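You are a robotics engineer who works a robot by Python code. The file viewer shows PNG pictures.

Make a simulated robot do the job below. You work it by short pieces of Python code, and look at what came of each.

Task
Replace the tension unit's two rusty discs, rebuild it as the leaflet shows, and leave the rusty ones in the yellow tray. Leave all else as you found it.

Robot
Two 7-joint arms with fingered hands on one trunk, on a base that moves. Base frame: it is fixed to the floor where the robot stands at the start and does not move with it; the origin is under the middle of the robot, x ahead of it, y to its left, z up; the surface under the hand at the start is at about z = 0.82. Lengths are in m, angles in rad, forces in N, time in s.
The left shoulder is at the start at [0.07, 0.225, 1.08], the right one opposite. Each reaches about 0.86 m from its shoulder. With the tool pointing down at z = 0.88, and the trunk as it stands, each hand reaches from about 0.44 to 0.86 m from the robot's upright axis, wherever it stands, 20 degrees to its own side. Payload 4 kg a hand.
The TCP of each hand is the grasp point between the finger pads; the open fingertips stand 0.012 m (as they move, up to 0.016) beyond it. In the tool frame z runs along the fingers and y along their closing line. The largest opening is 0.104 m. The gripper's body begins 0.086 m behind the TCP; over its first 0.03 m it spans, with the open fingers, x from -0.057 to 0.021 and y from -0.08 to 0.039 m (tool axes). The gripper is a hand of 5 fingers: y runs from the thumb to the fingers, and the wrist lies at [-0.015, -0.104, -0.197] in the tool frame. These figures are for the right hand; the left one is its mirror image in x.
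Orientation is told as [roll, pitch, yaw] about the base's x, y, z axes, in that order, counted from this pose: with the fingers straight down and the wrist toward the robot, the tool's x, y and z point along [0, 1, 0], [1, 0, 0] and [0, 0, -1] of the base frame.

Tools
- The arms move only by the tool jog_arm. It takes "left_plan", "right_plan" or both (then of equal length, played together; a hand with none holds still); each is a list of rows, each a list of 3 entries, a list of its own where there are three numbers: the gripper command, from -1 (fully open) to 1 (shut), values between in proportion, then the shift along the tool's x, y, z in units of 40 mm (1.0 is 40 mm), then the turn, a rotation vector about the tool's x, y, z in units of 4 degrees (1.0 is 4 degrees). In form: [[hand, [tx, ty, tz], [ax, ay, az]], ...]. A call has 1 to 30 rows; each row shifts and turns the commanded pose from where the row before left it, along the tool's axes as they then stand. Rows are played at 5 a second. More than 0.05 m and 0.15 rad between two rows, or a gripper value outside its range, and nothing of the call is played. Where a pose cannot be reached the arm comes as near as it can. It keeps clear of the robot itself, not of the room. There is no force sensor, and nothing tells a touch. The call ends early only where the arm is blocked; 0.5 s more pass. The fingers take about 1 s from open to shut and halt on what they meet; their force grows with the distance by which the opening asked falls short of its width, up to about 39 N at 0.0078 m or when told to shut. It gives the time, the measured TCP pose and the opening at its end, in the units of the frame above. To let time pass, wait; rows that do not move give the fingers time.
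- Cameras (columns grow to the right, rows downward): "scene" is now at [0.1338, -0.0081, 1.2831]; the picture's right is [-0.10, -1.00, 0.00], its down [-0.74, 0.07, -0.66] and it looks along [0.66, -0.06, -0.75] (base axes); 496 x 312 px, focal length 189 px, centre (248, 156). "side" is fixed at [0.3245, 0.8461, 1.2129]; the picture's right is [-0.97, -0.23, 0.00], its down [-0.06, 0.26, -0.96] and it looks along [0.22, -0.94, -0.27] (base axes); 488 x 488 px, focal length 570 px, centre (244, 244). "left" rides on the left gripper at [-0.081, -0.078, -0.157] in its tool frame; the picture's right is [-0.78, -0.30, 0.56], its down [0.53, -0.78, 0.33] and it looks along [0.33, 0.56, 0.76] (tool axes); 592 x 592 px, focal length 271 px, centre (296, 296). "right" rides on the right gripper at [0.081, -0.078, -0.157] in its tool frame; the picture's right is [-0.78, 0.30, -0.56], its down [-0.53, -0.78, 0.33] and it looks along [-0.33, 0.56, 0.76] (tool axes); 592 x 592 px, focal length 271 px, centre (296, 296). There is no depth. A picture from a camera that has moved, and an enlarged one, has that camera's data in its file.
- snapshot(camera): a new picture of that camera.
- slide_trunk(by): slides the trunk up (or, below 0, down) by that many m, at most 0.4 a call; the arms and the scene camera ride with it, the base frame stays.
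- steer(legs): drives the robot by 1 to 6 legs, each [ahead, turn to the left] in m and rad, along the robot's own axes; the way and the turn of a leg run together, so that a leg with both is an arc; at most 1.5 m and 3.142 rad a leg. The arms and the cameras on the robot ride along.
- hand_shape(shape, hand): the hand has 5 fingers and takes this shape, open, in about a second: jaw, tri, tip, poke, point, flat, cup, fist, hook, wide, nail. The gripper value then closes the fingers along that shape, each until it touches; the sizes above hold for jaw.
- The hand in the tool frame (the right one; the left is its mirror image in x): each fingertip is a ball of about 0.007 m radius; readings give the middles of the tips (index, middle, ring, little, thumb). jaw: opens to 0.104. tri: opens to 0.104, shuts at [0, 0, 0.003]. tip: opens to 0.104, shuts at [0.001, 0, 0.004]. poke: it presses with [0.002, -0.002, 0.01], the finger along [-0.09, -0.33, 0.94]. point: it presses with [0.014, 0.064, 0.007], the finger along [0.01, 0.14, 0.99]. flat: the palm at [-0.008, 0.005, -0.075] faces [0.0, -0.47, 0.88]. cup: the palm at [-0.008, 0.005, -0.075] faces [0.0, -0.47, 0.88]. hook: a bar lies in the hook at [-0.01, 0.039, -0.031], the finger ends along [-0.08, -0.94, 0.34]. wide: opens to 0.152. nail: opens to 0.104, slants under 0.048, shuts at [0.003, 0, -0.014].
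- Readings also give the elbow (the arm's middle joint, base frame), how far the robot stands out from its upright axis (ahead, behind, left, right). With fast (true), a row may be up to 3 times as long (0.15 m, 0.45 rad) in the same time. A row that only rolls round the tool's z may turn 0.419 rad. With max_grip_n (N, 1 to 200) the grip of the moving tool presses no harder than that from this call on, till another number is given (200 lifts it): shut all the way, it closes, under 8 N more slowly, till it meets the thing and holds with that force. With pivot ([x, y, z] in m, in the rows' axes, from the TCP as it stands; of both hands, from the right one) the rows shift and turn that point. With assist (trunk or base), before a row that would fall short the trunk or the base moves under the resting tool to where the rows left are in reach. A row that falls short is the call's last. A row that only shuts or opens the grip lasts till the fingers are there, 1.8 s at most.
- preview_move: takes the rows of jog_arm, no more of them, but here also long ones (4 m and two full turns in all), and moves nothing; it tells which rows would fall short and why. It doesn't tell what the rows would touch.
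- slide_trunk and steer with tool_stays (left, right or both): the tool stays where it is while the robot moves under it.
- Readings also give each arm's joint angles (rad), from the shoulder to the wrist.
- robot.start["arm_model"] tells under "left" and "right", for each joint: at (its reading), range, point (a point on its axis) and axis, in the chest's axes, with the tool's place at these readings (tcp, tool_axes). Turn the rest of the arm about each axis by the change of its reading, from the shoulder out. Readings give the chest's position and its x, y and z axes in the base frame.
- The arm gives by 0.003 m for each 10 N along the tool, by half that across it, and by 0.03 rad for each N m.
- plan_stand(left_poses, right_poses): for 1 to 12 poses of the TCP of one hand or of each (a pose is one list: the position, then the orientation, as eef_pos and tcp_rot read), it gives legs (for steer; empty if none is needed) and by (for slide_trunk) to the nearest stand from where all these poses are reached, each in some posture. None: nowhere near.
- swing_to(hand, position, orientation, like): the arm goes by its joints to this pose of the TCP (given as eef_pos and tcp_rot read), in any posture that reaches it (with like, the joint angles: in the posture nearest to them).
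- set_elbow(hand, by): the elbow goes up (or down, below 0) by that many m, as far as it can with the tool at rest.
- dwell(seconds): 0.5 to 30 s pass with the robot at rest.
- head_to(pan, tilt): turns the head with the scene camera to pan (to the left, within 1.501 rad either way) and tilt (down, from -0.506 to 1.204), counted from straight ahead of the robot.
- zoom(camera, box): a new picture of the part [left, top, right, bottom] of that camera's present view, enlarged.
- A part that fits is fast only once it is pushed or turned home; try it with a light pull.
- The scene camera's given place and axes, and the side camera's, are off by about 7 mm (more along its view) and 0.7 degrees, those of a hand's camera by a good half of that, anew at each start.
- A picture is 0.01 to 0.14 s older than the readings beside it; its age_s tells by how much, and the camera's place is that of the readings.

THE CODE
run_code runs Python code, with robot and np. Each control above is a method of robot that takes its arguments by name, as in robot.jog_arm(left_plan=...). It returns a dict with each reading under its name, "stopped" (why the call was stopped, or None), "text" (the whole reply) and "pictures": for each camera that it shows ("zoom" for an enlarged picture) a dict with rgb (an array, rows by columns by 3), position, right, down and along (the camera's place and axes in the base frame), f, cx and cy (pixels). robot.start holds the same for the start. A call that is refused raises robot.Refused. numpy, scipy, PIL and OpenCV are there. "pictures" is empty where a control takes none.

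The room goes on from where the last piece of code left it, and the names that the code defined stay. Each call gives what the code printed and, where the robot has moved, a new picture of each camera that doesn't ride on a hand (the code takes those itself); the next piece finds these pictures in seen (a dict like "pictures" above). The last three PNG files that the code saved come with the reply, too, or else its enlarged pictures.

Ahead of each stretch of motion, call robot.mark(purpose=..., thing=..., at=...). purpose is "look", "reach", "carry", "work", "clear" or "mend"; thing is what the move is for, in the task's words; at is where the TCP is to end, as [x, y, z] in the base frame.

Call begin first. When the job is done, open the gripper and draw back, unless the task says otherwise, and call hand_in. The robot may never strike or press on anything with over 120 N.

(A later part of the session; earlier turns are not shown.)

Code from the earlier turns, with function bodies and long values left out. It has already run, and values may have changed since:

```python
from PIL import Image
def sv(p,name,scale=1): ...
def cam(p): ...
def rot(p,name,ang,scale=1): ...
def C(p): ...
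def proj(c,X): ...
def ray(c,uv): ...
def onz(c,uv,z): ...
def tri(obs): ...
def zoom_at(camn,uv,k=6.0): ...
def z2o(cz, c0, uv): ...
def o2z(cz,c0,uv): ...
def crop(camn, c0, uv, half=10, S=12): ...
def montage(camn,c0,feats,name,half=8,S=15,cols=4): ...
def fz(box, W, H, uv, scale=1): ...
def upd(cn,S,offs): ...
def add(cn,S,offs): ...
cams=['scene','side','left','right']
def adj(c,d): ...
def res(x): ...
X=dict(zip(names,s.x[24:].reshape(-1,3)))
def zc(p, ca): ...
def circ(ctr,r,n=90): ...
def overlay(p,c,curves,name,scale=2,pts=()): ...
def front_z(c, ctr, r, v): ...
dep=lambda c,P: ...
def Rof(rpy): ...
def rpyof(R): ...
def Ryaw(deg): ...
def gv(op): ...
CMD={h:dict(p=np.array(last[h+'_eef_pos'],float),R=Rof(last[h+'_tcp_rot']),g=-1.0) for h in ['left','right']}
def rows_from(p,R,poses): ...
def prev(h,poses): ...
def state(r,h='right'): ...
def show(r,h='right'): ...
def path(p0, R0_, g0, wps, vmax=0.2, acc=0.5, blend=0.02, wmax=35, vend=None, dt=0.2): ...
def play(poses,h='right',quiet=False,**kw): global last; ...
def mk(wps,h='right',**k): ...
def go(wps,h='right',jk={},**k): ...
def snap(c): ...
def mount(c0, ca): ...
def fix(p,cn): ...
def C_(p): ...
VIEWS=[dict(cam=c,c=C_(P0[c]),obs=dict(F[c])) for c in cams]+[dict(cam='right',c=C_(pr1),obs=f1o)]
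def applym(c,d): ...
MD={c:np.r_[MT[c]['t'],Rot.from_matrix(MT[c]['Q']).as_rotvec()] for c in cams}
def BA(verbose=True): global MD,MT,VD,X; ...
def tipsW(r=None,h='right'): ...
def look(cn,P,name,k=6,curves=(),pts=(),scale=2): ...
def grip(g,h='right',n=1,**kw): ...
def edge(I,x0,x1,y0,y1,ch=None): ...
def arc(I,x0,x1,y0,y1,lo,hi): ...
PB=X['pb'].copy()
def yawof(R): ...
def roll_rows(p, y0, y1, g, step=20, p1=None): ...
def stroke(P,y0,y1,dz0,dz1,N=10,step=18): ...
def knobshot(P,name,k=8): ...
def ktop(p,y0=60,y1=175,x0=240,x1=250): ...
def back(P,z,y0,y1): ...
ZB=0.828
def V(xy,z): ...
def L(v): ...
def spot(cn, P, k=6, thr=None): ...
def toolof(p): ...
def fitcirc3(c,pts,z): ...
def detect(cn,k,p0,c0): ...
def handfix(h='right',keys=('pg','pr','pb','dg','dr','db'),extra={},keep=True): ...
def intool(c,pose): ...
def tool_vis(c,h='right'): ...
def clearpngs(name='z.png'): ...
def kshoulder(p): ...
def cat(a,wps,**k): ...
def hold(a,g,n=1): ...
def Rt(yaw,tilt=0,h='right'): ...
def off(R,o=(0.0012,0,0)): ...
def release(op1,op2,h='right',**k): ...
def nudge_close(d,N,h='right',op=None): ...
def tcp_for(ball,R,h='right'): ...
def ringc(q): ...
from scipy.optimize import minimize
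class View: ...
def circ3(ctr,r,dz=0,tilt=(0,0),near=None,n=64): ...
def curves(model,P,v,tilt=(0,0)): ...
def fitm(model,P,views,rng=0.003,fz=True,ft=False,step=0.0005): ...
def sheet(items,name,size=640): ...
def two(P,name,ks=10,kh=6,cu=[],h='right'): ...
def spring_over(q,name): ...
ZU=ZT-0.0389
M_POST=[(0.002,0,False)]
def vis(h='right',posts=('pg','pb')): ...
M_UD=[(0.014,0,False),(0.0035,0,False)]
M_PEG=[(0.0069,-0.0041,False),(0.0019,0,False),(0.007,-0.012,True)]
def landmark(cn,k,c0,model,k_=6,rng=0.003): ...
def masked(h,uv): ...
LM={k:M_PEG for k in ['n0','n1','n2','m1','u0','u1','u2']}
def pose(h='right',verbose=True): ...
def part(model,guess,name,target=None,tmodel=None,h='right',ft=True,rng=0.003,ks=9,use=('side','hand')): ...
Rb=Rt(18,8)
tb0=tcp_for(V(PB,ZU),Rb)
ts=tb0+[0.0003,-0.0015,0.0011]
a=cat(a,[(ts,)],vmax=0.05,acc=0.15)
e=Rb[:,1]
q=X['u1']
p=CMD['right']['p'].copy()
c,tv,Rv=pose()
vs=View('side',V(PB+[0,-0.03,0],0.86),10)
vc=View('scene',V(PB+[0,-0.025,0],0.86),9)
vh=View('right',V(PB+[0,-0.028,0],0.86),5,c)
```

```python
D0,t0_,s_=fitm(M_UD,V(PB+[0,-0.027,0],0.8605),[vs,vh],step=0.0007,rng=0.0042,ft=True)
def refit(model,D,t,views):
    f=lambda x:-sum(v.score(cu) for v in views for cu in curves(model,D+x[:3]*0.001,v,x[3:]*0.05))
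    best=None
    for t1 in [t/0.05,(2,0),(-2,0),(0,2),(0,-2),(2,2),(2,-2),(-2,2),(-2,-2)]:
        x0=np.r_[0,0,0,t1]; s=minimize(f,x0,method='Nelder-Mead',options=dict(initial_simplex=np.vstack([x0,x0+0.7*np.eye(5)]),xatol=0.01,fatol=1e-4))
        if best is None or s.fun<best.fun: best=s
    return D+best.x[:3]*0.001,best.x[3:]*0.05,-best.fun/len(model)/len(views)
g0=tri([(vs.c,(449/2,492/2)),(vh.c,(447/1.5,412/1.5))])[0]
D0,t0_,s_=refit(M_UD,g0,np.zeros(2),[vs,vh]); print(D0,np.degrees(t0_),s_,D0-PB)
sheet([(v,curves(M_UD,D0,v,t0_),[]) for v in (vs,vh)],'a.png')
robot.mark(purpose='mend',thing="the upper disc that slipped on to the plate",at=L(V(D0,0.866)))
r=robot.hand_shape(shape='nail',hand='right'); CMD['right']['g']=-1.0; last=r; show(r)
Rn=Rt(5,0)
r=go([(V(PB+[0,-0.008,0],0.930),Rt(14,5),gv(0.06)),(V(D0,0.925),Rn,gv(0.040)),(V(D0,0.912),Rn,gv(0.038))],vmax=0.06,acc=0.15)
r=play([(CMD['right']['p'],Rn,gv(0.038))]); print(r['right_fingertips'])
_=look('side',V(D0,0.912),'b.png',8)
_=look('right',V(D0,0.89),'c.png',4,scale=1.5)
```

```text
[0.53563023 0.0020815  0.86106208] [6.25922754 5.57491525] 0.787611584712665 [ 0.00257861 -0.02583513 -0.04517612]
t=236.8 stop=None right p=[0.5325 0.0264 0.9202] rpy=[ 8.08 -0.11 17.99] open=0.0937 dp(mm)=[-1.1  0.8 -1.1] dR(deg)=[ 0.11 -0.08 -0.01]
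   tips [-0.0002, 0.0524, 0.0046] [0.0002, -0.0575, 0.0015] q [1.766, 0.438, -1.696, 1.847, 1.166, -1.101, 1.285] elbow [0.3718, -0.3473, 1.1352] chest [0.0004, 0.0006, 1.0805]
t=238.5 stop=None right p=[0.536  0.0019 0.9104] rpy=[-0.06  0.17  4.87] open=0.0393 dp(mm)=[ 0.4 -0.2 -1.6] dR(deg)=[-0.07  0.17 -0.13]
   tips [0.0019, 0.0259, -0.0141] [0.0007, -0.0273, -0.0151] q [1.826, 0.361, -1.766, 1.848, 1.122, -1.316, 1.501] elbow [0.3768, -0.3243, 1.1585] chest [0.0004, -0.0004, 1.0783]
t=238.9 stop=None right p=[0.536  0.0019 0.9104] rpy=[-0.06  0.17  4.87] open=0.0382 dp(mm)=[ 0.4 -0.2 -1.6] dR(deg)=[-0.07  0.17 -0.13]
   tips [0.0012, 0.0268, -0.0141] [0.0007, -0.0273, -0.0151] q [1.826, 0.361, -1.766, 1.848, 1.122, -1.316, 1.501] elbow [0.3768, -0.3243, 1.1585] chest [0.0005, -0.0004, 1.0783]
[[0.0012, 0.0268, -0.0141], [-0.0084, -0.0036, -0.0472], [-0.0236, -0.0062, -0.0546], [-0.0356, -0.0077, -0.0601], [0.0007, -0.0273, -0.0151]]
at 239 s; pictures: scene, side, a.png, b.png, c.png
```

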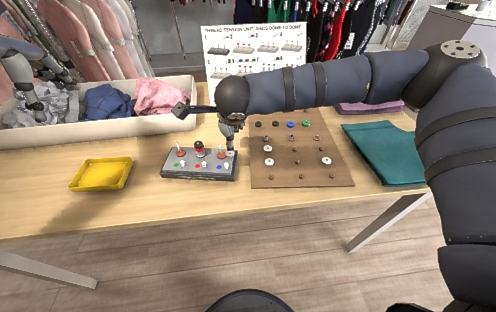

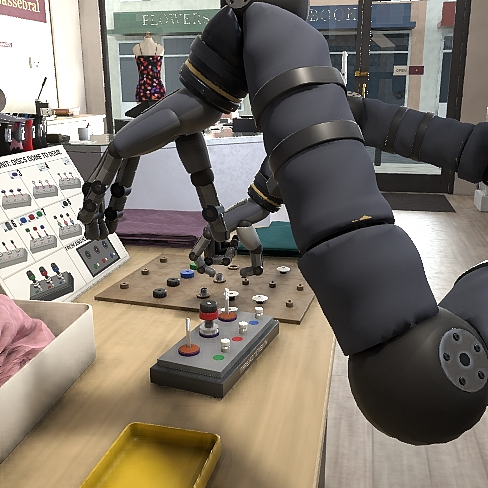

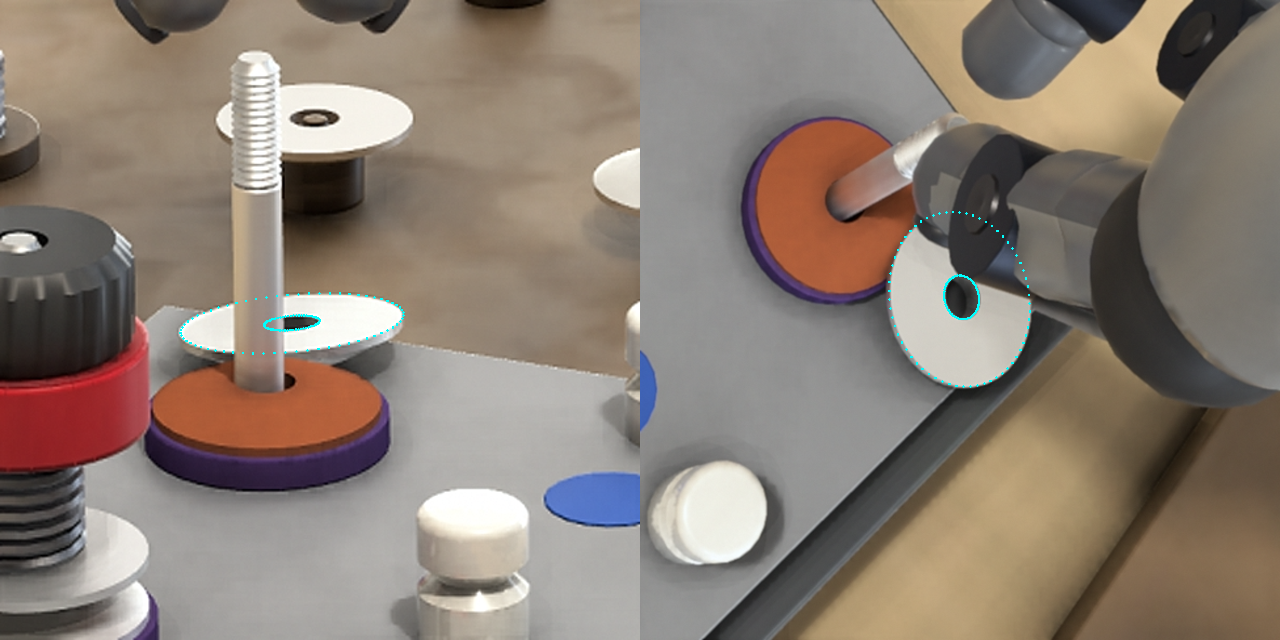

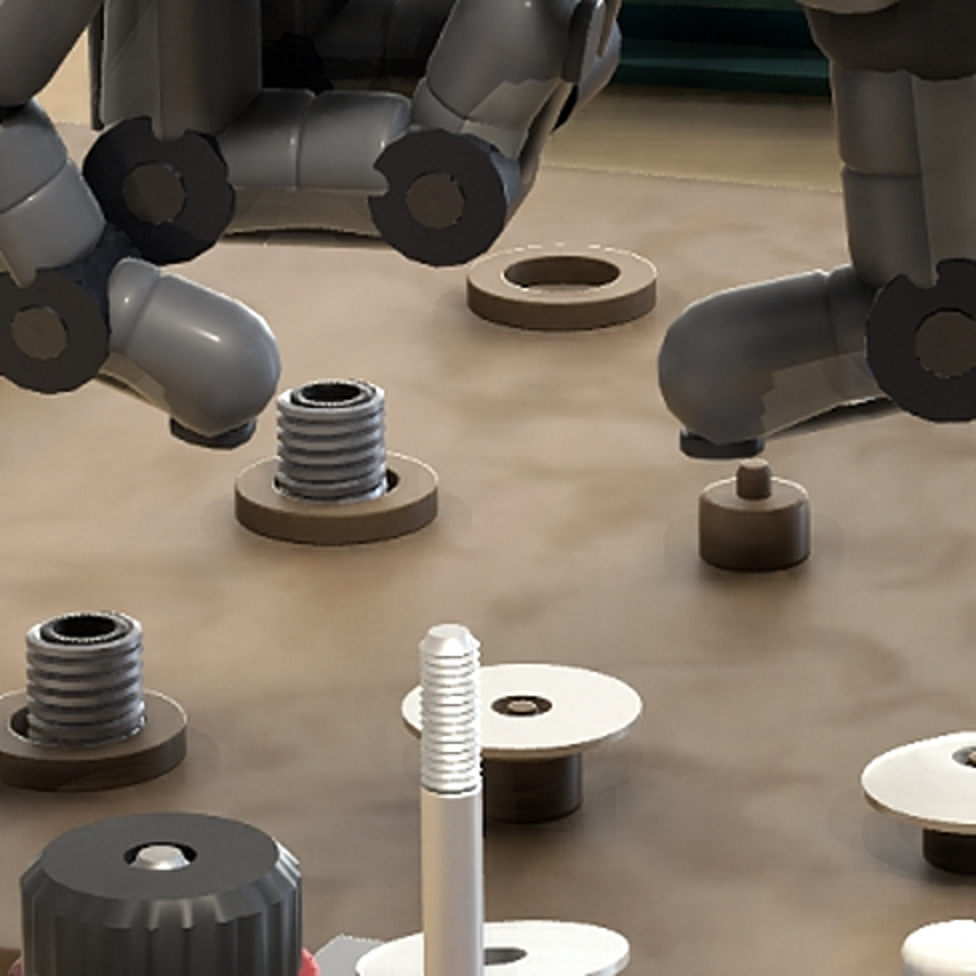

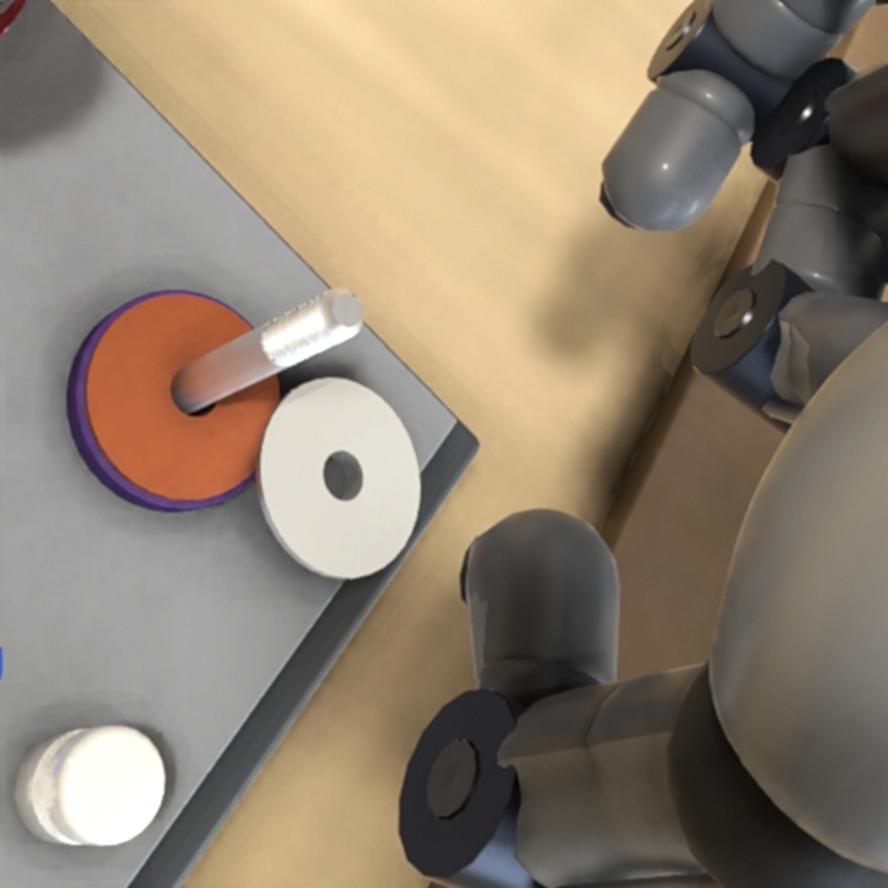

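```python
c,tv,Rv=pose()
def onplane(c,uv,P,n):
    d=ray(c,uv); return c['pos']+d*((P-c['pos'])@n)/(d@n)
def totool(cs,uv,tv,Rv,x=0.001): return Rv.T@(onplane(cs,uv,tv+Rv[:,0]*x,Rv[:,0])-tv)
vs=View('side',V(D0,0.912),8)
for nm,uv in dict(i_nail_tip=(254,428),i_nail_bot=(213,438),i_ball=(212,368),t_nail_tip=(680,445),t_nail_bot=(722,449),t_ball=(727,372),t_knuckle=(945,342),i_knuckle=(40,332)).items():
    print(nm,np.round(totool(vs.c,np.array(uv)/2,tv,Rv)*1000,1))
im=Image.new('RGB',(1400,700))
for i,s in enumerate((1,-1)):
    v=View('side',tv+Rv@np.array([0.001,s*0.026,-0.010]),24); im.paste(Image.fromarray(v.p['rgb']).resize((700,700),Image.BICUBIC),(700*i,0))
im.save('a.png')
# guides
for k,uvs in dict(gg=[('side',(225.3,340.3)),('left',(558.2,303.8))],gb=[('side',(258.9,308.3)),('right',(87.9,321.2))]).items():
    X[k]=tri([(applym(adj(VIEWS[cams.index(cn)]['c'],VD[cams.index(cn)]),MD[cn]),uv) for cn,uv in uvs])[0]; print(k,X[k])
print(X['uNR'],X['uFR'],X['uNL'])
```

```text
pose {'dg': 0.09, 'dr': 0.14, 'db': 0.07, 'n0': 0.11, 'n1': 0.04, 'm1': 0.1, 'u1': 0.09, 'u2': 0.07, 'pg': 0.19} vis-cmd [ 0.9  0.6 -1.1] read-cmd [ 0.4 -0.2 -1.6]
i_nail_tip [ 1.  22.7 -7. ]
i_nail_bot [ 1.  27.  -5.8]
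i_ball [  1.   26.9 -13.3]
t_nail_tip [  1.  -20.8  -6.9]
t_nail_bot [  1.  -25.1  -6.6]
t_ball [  1.  -25.7 -14.8]
t_knuckle [  1.  -47.7 -18.8]
i_knuckle [  1.   44.5 -16.5]
gg [0.50626512 0.14084824 0.87223269]
gb [0.48373084 0.01417882 0.87178023]
[0.46165495 0.0041661  0.85591264] [ 0.55610757 -0.01276372  0.85588496] [0.49698176 0.20132641 0.85586876]
at 239 s; pictures: a.png
```

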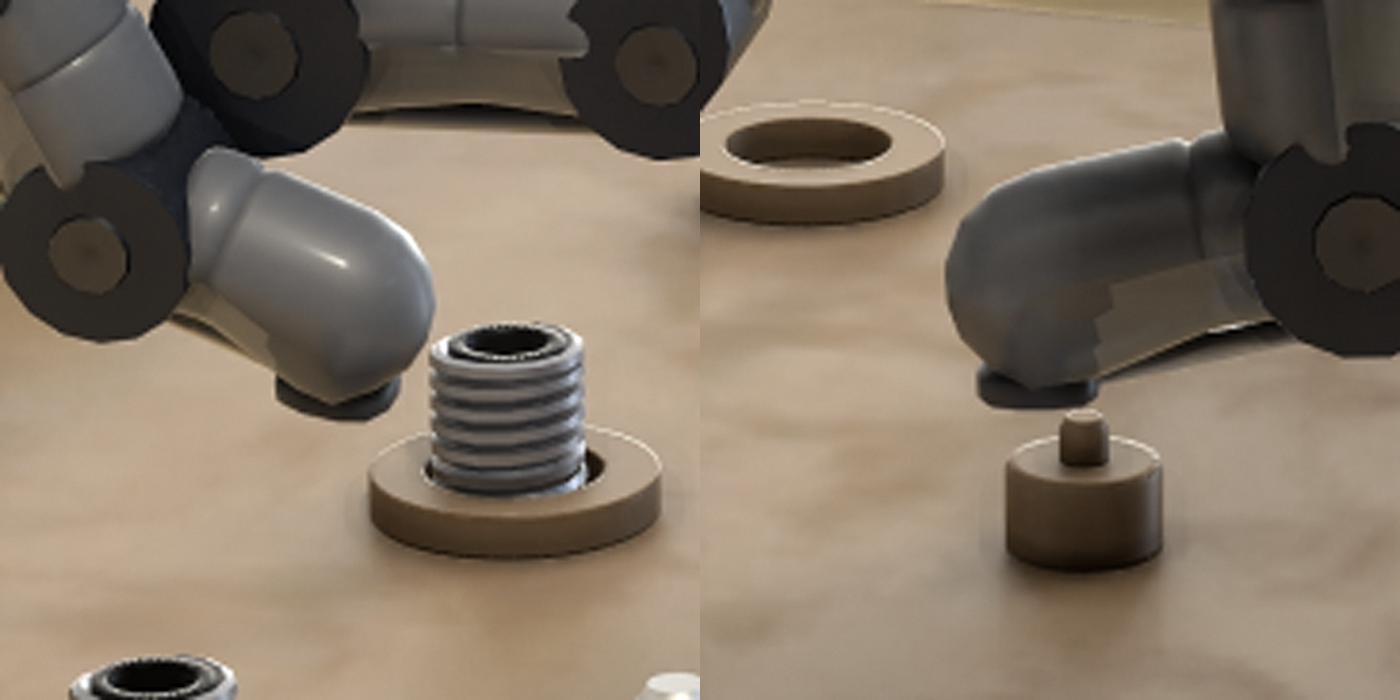

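```python
ZP=0.8559; Rn=Rt(16,0)
tn=V(D0,ZP-0.0065+0.0006)-Rn@np.array([0.001,0.0004,0])
cmd=tn+[-0.0006,-0.0005,0.0011]
r=go([(V(cmd,0.885),Rn),(V(cmd,0.866),Rn)],vmax=0.05,acc=0.15,jk=dict(quiet=True))
r=go([(cmd,)],vmax=0.02,acc=0.08)
c,tv,Rv=pose(); print('tool - wanted',np.round((tv-tn)*1000,1))
_=look('side',D0+[0,0,0.006],'a.png',8)
vh=View('right',D0,4,c); sv(vh.p,'b.png',1.5)
```

```text
t=241.8 stop=None right p=[0.5344 0.0018 0.8505] rpy=[ 0.    0.06 15.58] open=0.0387 dp(mm)=[-0.5  1.3 -0.6] dR(deg)=[-0.02  0.06 -0.42]
   tips [0.0012, 0.0268, -0.0141] [0.0007, -0.0273, -0.0151] q [1.714, 0.407, -1.834, 1.866, 0.988, -1.138, 1.384] elbow [0.3804, -0.3396, 1.1232] chest [-0.0008, -0.0003, 1.0805]
pose {'dr': 1.22, 'db': 0.55, 'n0': 0.29, 'm1': 0.16, 'u1': 0.05, 'pg': 0.78} vis-cmd [0.3 0.9 0.4] read-cmd [-0.5  1.3 -0.6]
tool - wanted [-0.3  0.4  1.5]
at 242 s; pictures: scene, side, a.png, b.png
```

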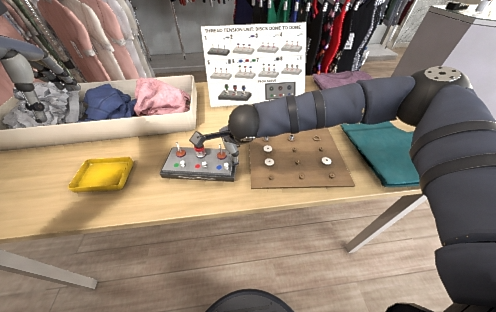

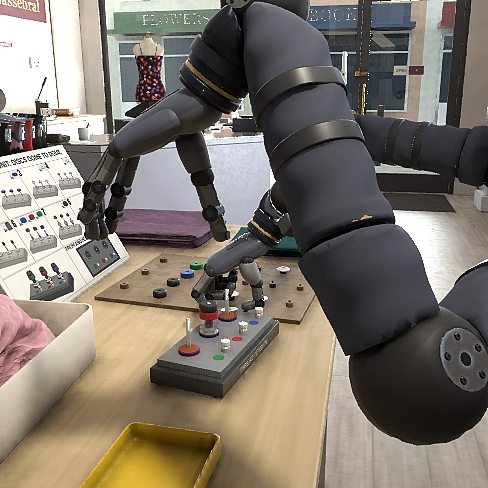

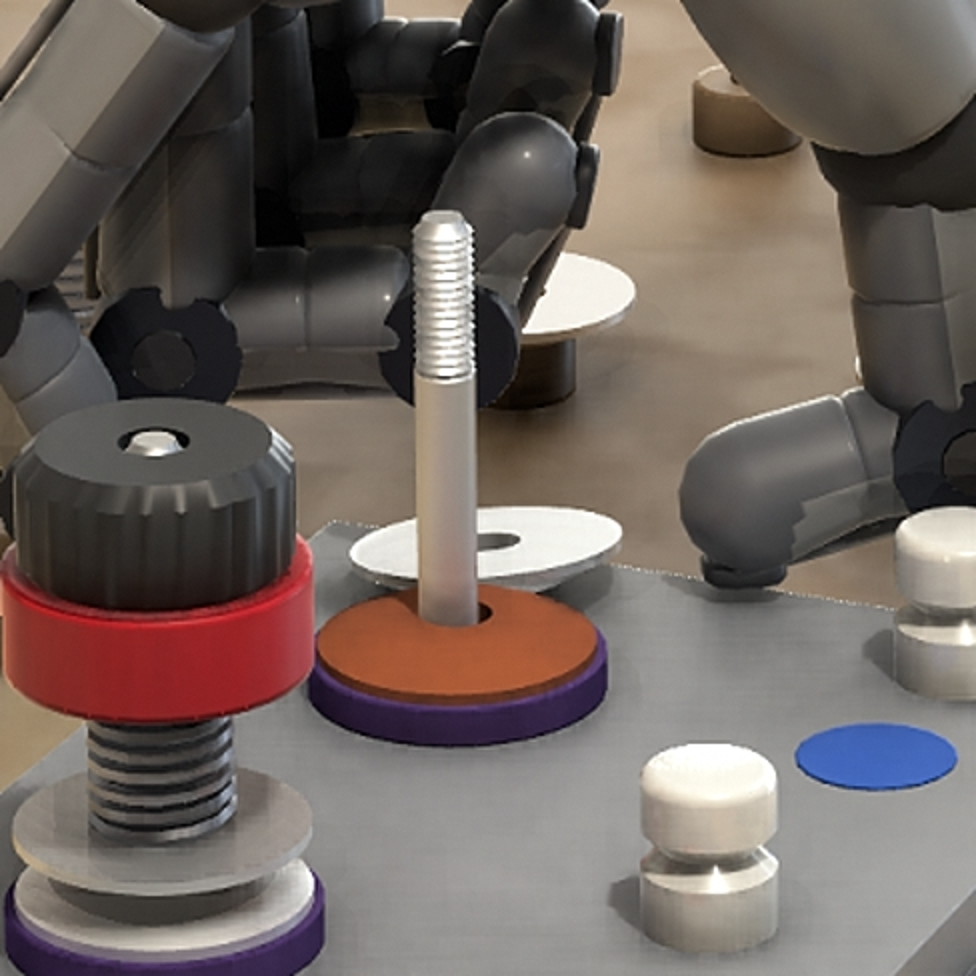

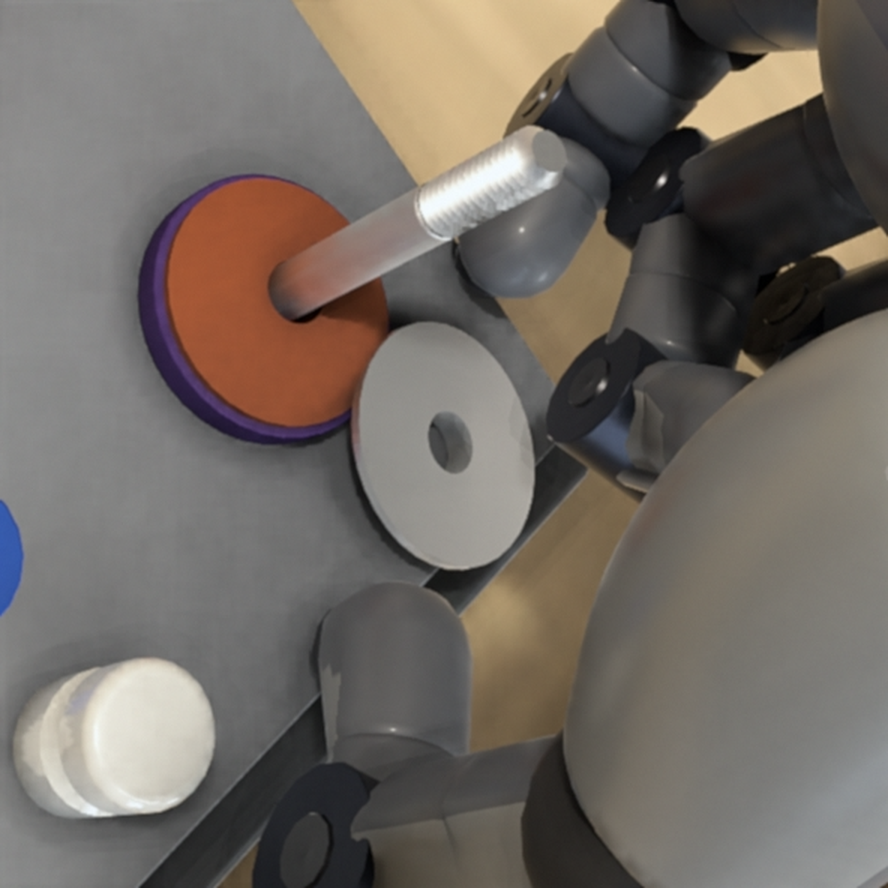

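```python
r=nudge_close([0,-0.0002,-0.0008],5)
_=look('side',D0+[0,0,0.006],'a.png',8)
_=look('right',D0,'b.png',5,scale=1.5)
```

```text
t=243.4 stop=None right p=[0.534  0.0011 0.852 ] rpy=[ 0.11 -0.06 15.58] open=0.0188 dp(mm)=[-0.9  0.8  1.7] dR(deg)=[ 0.13 -0.02 -0.42]
   tips [0.0031, 0.0162, -0.0126] [0.0024, -0.0191, -0.0148] q [1.712, 0.407, -1.834, 1.869, 0.984, -1.14, 1.386] elbow [0.3804, -0.3396, 1.1232] chest [0.001, 0.001, 1.0799]
at 243 s; pictures: scene, side, a.png, b.png
```

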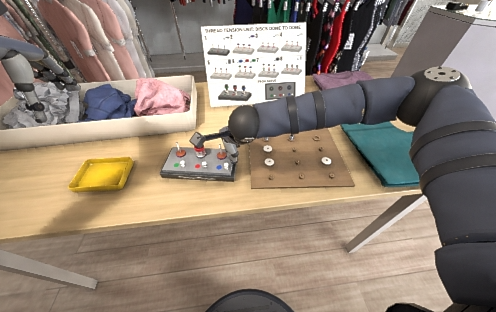

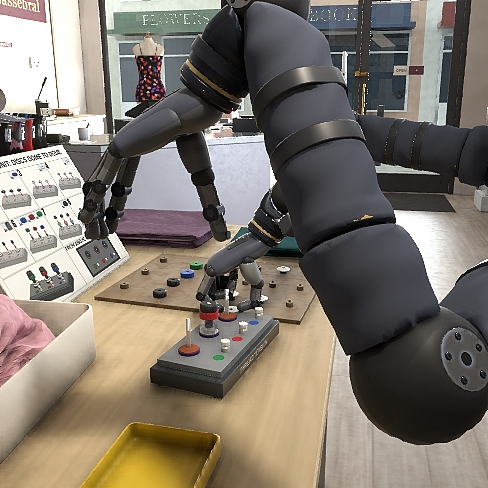

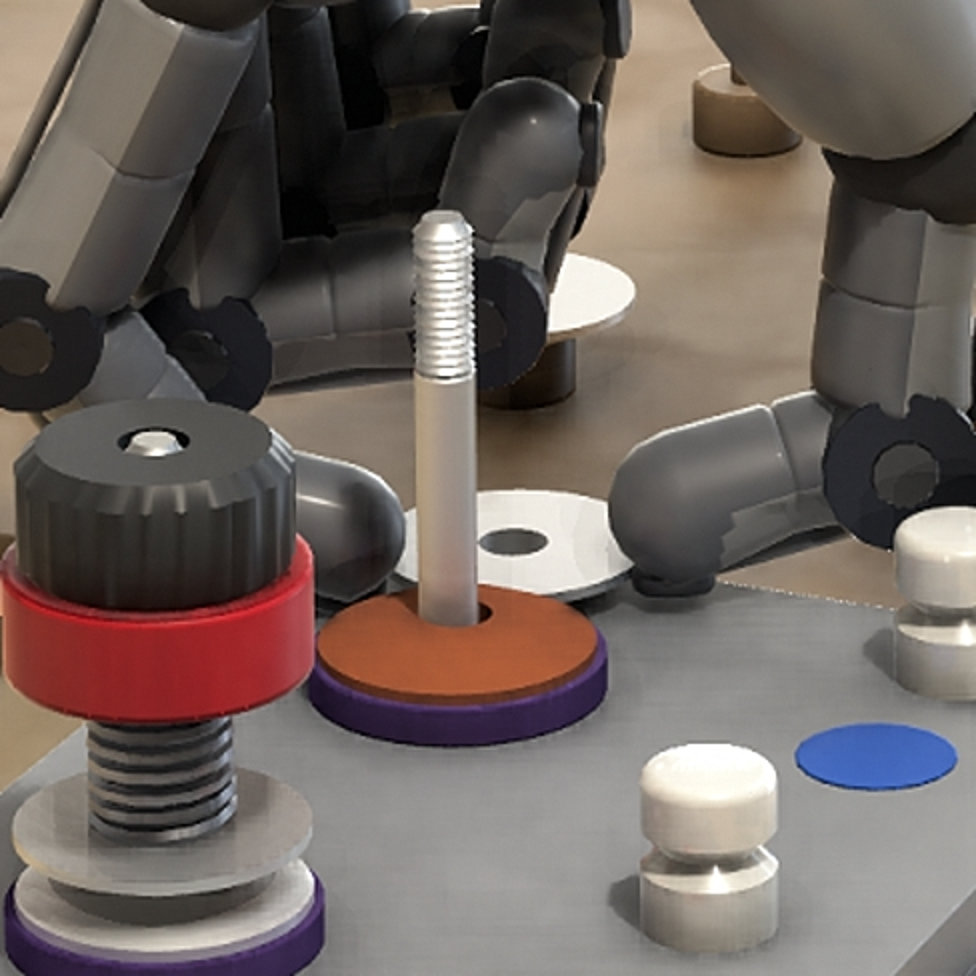

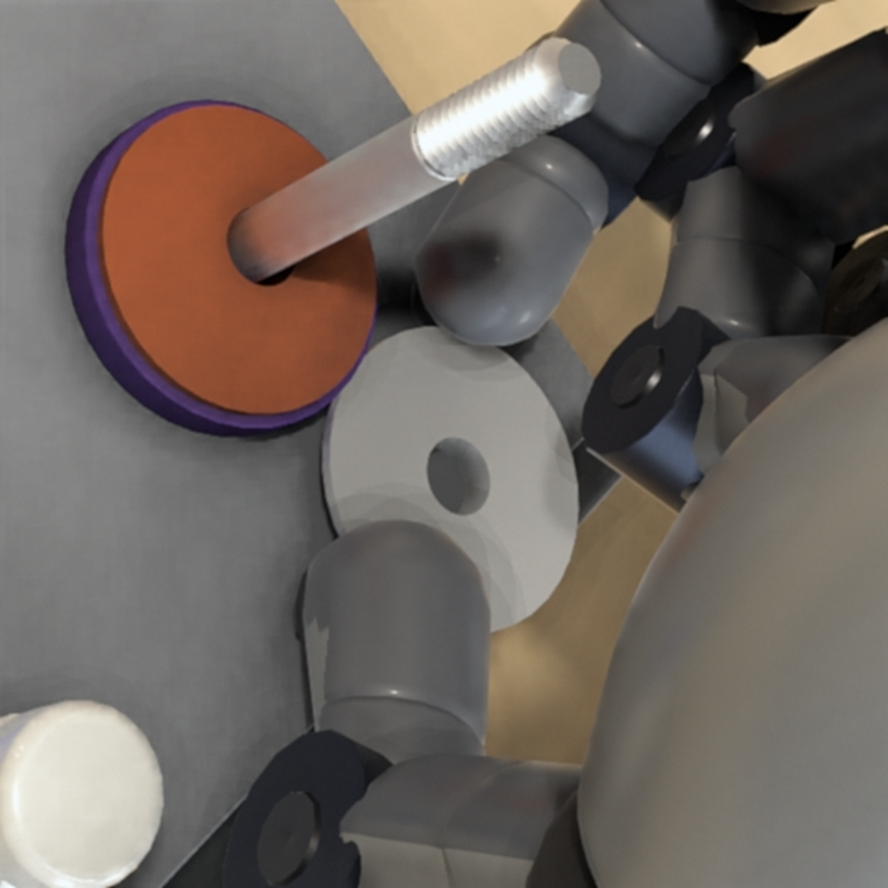

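```python
BARE={'pb'}
def part2(model,name,uvs,uvh,P,h='right',ks=9,kh=5.5):
    pass
c,tv,Rv=pose()
vs=View('side',D0,9); vh=View('right',D0,5,c)
D,t,s_=fitm(M_UD,D0+[-0.001,-0.002,-0.001],[vs,vh],step=0.0006,rng=0.003,ft=True); D,t,s_=refit(M_UD,D,t,[vs,vh]); print(D,np.degrees(t),s_,np.round(Rv.T@(D-tv)*1000,1))
sheet([(v,curves(M_UD,D,v,t),[]) for v in (vs,vh)],'a.png')
```

```text
pose {'dr': 0.02, 'db': 0.04, 'n0': 0.11, 'm1': 0.1, 'u1': 0.07} vis-cmd [-0.3  1.3 -0.3] read-cmd [-0.9  0.8  1.7]
[ 0.53363412 -0.0010012   0.86002551] [-0.53734727 -0.69448138] 0.7839877150064893 [ -2.2  -1.6 -10. ]
at 243 s; pictures: a.png
```

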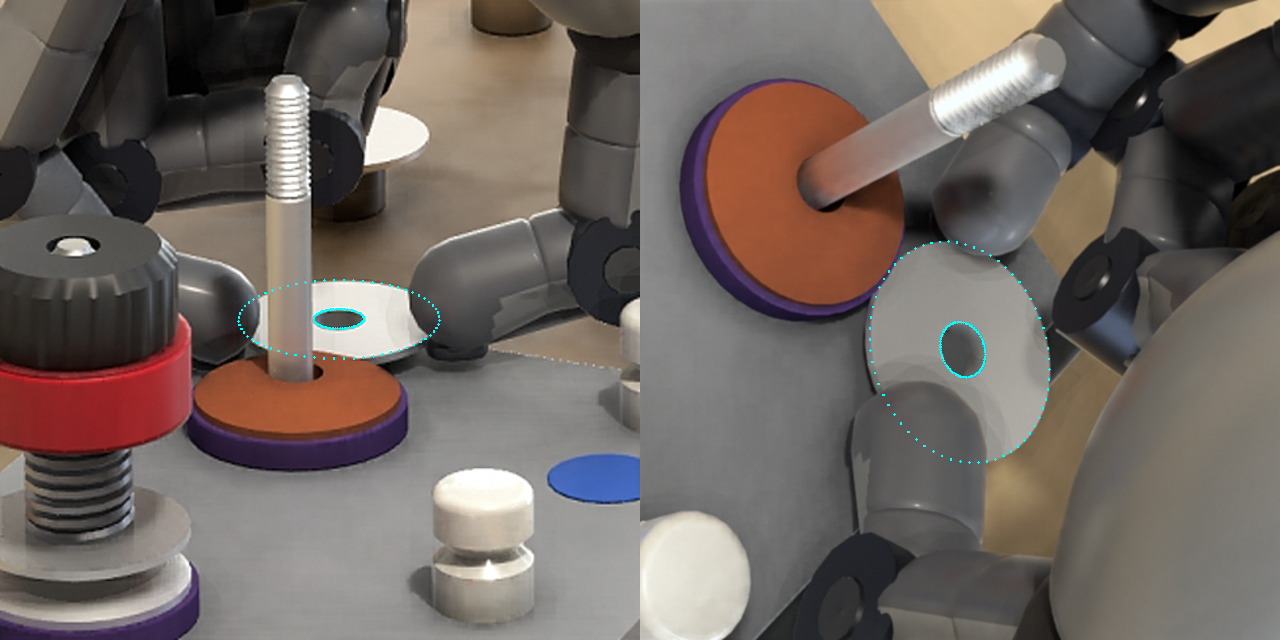

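```python
D1=D.copy(); Rn=Rt(9,0)
err=tv-CMD['right']['p']
tn=V(D1,ZP-0.0065+0.0005)-Rn@np.array([0.002,-0.0003,0])
cmd=tn-err
p=CMD['right']['p']
r=play([(p,CMD['right']['R'],gv(0.030)),(p+[0,0,0.0005],CMD['right']['R'],gv(0.037))],quiet=True)
r=go([(cmd,Rn)],vmax=0.02,acc=0.08,wmax=15)
c,tv,Rv=pose(); print('tool - wanted',np.round((tv-tn)*1000,1))
vs=View('side',D1,9); vh=View('right',D1,4,c)
D,t,s_=fitm(M_UD,D1,[vs,vh],step=0.0006,rng=0.003,ft=True); print(D,np.degrees(t),s_,np.round(Rv.T@(D-tv)*1000,1))
sheet([(v,curves(M_UD,D,v,t),[]) for v in (vs,vh)],'a.png')
```

```text
t=246.2 stop=None right p=[ 0.5356 -0.0034  0.85  ] rpy=[0.17 0.   8.88] open=0.0369 dp(mm)=[ 1.   0.8 -0.2] dR(deg)=[ 0.17  0.03 -0.12]
   tips [0.0017, 0.0247, -0.0136] [0.0027, -0.0257, -0.015] q [1.707, 0.391, -1.829, 1.874, 0.967, -1.222, 1.501] elbow [0.3804, -0.3334, 1.1169] chest [0.0005, 0.001, 1.0805]
pose {'dr': 0.05, 'db': 0.01, 'n0': 0.13, 'm1': 0.08} vis-cmd [ 0.   1.7 -1. ] read-cmd [ 1.   0.8 -0.2]
tool - wanted [ 0.3  0.4 -0.7]
[ 0.53401728 -0.00140729  0.85994162] [ 0.06928909 -0.76569621] 0.9154789963389608 [  1.3  -0.4 -10.8]
at 246 s; pictures: scene, side, a.png
```

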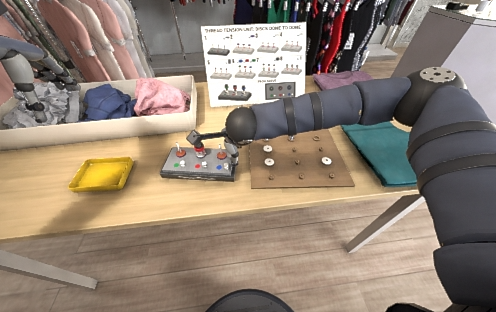

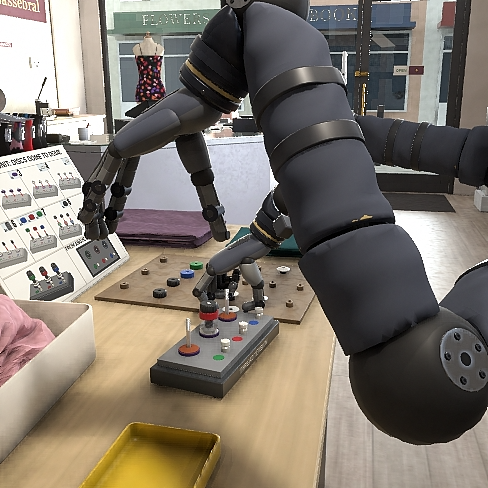

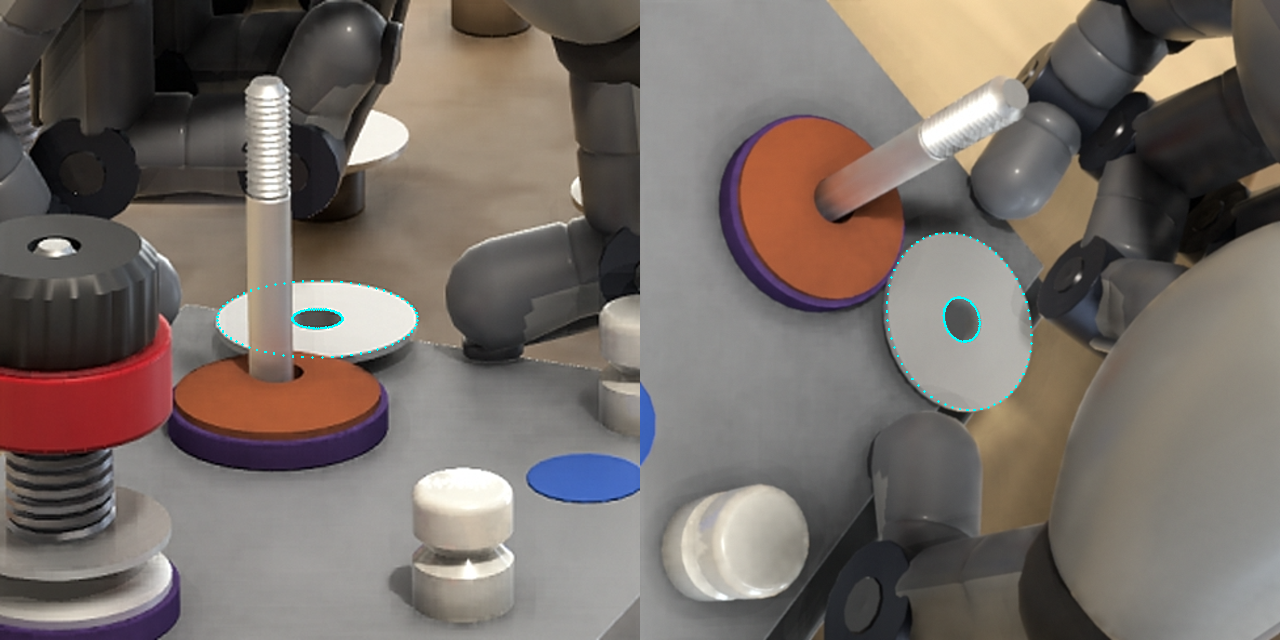

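```python
r=nudge_close([0,-0.0005,0],5)
D,t,DT=part(M_UD,D1,'b.png',rng=0.003)
if abs(DT[0]-0.002)<0.0025 and np.degrees(np.linalg.norm(t))<8:
    r=go([(CMD['right']['p']+[0,0,0.010],)],vmax=0.015,acc=0.08)
    D,t,DT=part(M_UD,D+[0,0,0.0085],'a.png',rng=0.003)
```

```text
t=247.8 stop=None right p=[ 0.5341 -0.0037  0.8515] rpy=[ 0.29 -0.11  9.  ] open=0.0196 dp(mm)=[-0.5  1.   1.3] dR(deg)=[ 0.3  -0.07 -0.  ]
   tips [0.0027, 0.0158, -0.0125] [0.0014, -0.0188, -0.0154] q [1.709, 0.393, -1.827, 1.876, 0.967, -1.222, 1.499] elbow [0.3782, -0.3336, 1.1183] chest [0.0001, -0.0002, 1.0791]
pose {'dr': 0.05, 'db': 0.04, 'n0': 0.09, 'm1': 0.1, 'u1': 0.05} vis-cmd [-0.3  1.2 -0.1] read-cmd [-0.5  1.   1.3]
part [ 0.533  -0.0021  0.8597] tilt [-0.4 -0.1] score 0.79 in tool [ 1.58 -1.01 -9.66] vs target None
t=249.0 stop=None right p=[ 0.5348 -0.0035  0.8582] rpy=[0.17 0.   8.88] open=0.019 dp(mm)=[ 0.2  1.2 -2. ] dR(deg)=[ 0.17  0.03 -0.12]
   tips [0.0026, 0.0159, -0.0144] [0.0014, -0.0188, -0.0154] q [1.721, 0.396, -1.815, 1.878, 0.986, -1.232, 1.489] elbow [0.3787, -0.3337, 1.1208] chest [-0.0004, 0.0008, 1.0806]
pose {'dg': 0.09, 'dr': 0.12, 'db': 0.03, 'n0': 0.17, 'm1': 0.16, 'u1': 0.04} vis-cmd [ 0.   1.1 -2.9] read-cmd [ 0.2  1.2 -2. ]
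part [ 0.5329 -0.0018  0.867 ] tilt [-2.  -0.7] score 0.77 in tool [ 2.02 -1.36 -9.77] vs target None
at 249 s; pictures: scene, side, b.png, a.png
```

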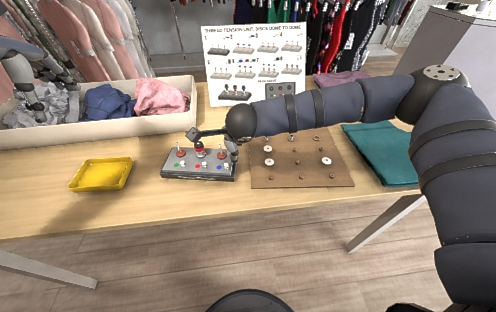

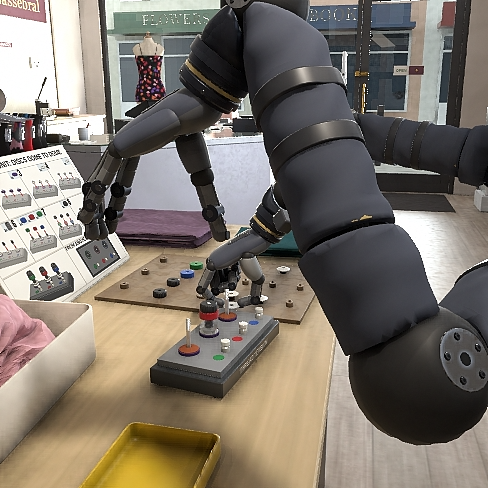

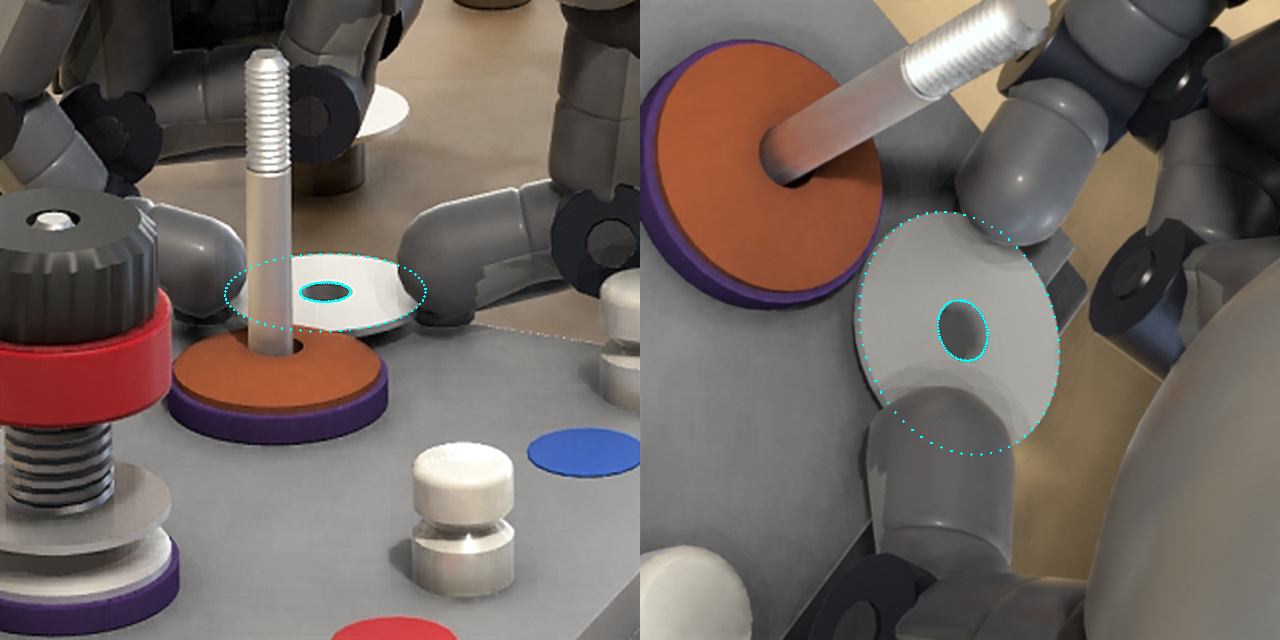

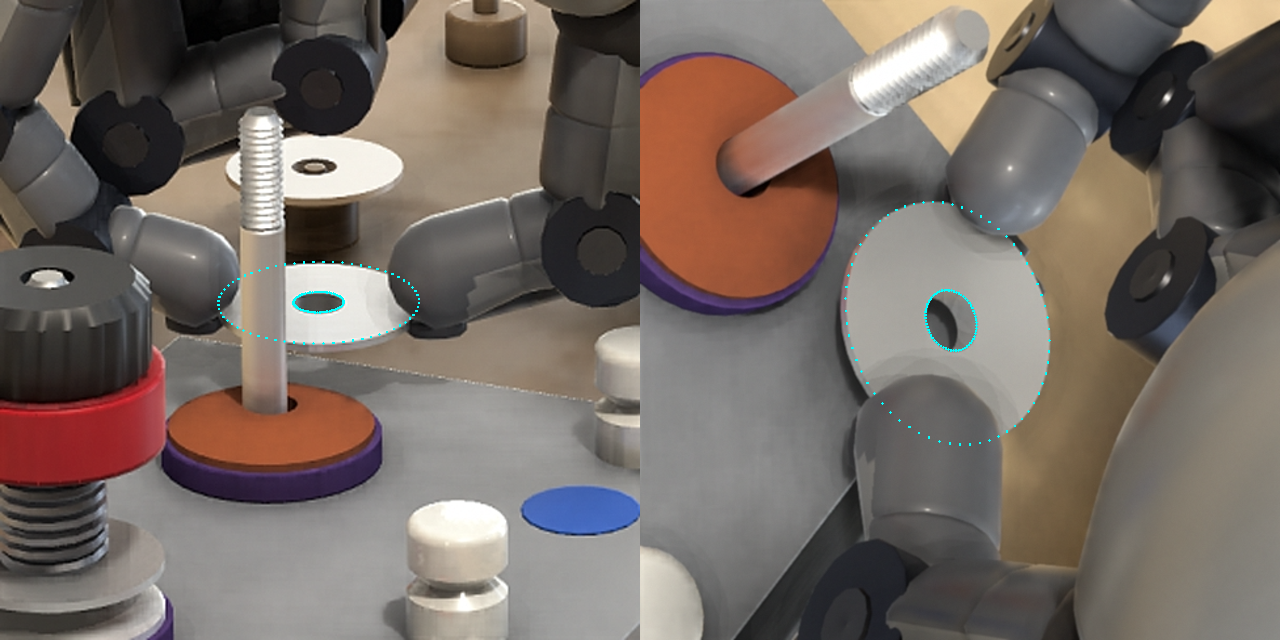

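```python
q=X['u1']; Rn=Rt(26,0)
fin=V(q,ZB+0.012)-Rn@DT
robot.mark(purpose='carry',thing="blue post's upper disc to its peg",at=L(fin))
hv=fin+[0,-0.001,0.0075+0.001]
p=CMD['right']['p']
a=mk([(V(p+[0,-0.02,0],0.878),),(V(hv+[-0.003,0.04,0],0.875),Rn),(V(hv,0.858),),(hv,)],vmax=0.15,acc=0.25)
r=play(a)
LM.pop('u1')
D,t,DT=part(M_UD,V(q,ZB+0.019),'a.png',X['u1'],M_PEG)
```

```text
t=251.6 stop=None right p=[ 0.5573 -0.2147  0.8392] rpy=[ 0.06  0.11 25.9 ] open=0.019 dp(mm)=[-1.4  0.4  0.5] dR(deg)=[ 0.    0.13 -0.1 ]
   tips [0.0026, 0.0159, -0.0144] [0.0025, -0.0178, -0.0139] q [1.716, 1.005, -1.894, 1.895, 1.227, -0.789, 0.604] elbow [0.2612, -0.4932, 1.1011] chest [-0.0004, 0.0006, 1.0806]
pose {'n0': 0.18, 'n1': 0.11, 'm1': 0.19, 'u2': 0.21, 'f0': 0.4} vis-cmd [ 0.2  0.5 -0.6] read-cmd [-1.4  0.4  0.5]
part [ 0.557  -0.2134  0.8478] tilt [-2.1 -1.7] score 0.83 in tool [ 1.97 -1.23 -9.63] vs target [ 0.36 -0.49  7.72]
at 252 s; pictures: scene, side, a.png
```

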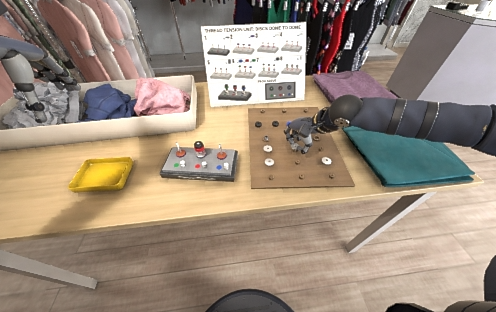

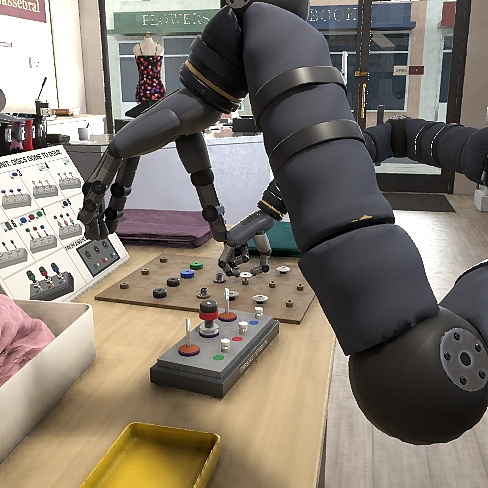

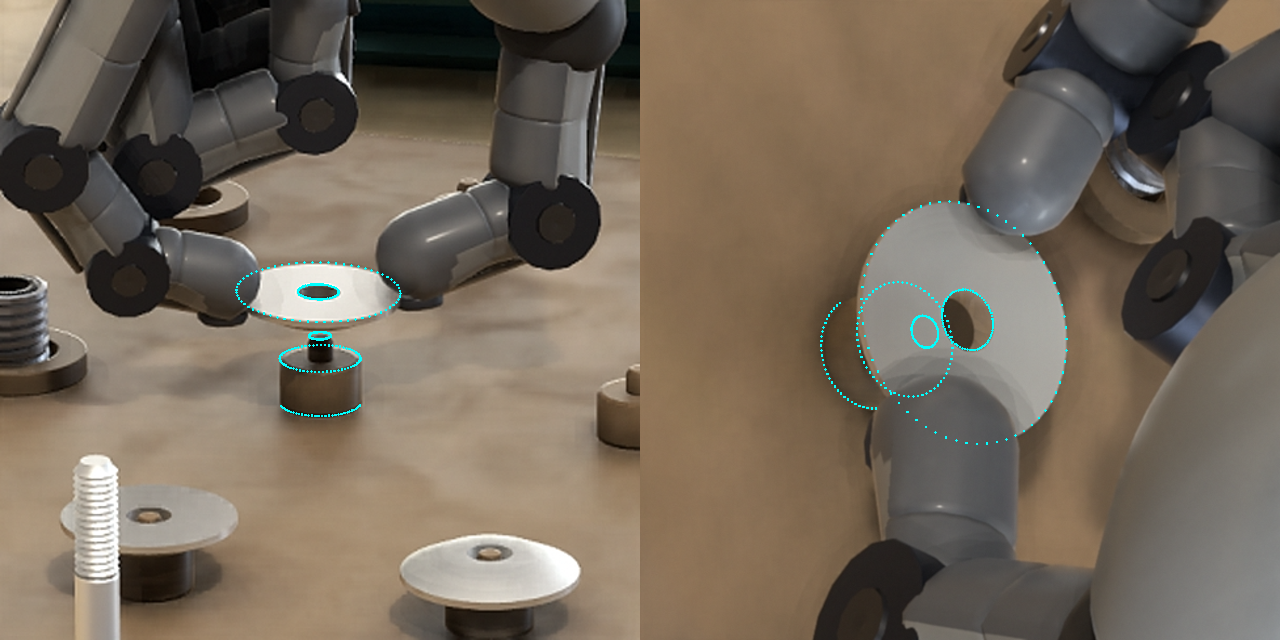

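```python
p=CMD['right']['p']+[-0.0003,0.0004,0]
r=go([(p-[0,0,0.002],),(p-[0,0,0.0075],)],vmax=0.012,acc=0.08)
D,t,_=part(M_UD,V(q,ZB+0.0125),'a.png',X['u1'],M_PEG,rng=0.0018)
print(onz(fix(seen['scene'],'scene'),(101,175),0.825),[np.round(onz(fix(seen['scene'],'scene'),u,0.838),3) for u in [(69,188),(120,189),(133,158),(87,158)]])
```

```text
t=252.7 stop=None right p=[ 0.5589 -0.214   0.8313] rpy=[ 0.06  0.06 25.9 ] open=0.019 dp(mm)=[0.5 0.7 0.1] dR(deg)=[ 0.03  0.08 -0.1 ]
   tips [0.0026, 0.0159, -0.0144] [0.0015, -0.0196, -0.0147] q [1.7, 1.004, -1.897, 1.892, 1.206, -0.777, 0.614] elbow [0.263, -0.4951, 1.0987] chest [-0.0007, 0.0007, 1.0806]
pose {'n0': 0.06, 'n1': 0.07, 'm1': 0.13, 'u2': 0.58, 'r2': 0.11, 'f0': 0.11} vis-cmd [ 0.7  0.6 -1.2] read-cmd [0.5 0.7 0.1]
part [ 0.5568 -0.2127  0.8402] tilt [-1.9 -1.1] score 0.85 in tool [  2.24  -1.46 -10.13] vs target [0.2  0.21 0.15]
[0.52330504 0.39872103 0.825     ] [array([0.475, 0.458, 0.838]), array([0.455, 0.314, 0.838]), array([0.572, 0.313, 0.838]), array([0.588, 0.46 , 0.838])]
at 253 s; pictures: scene, side, a.png
```

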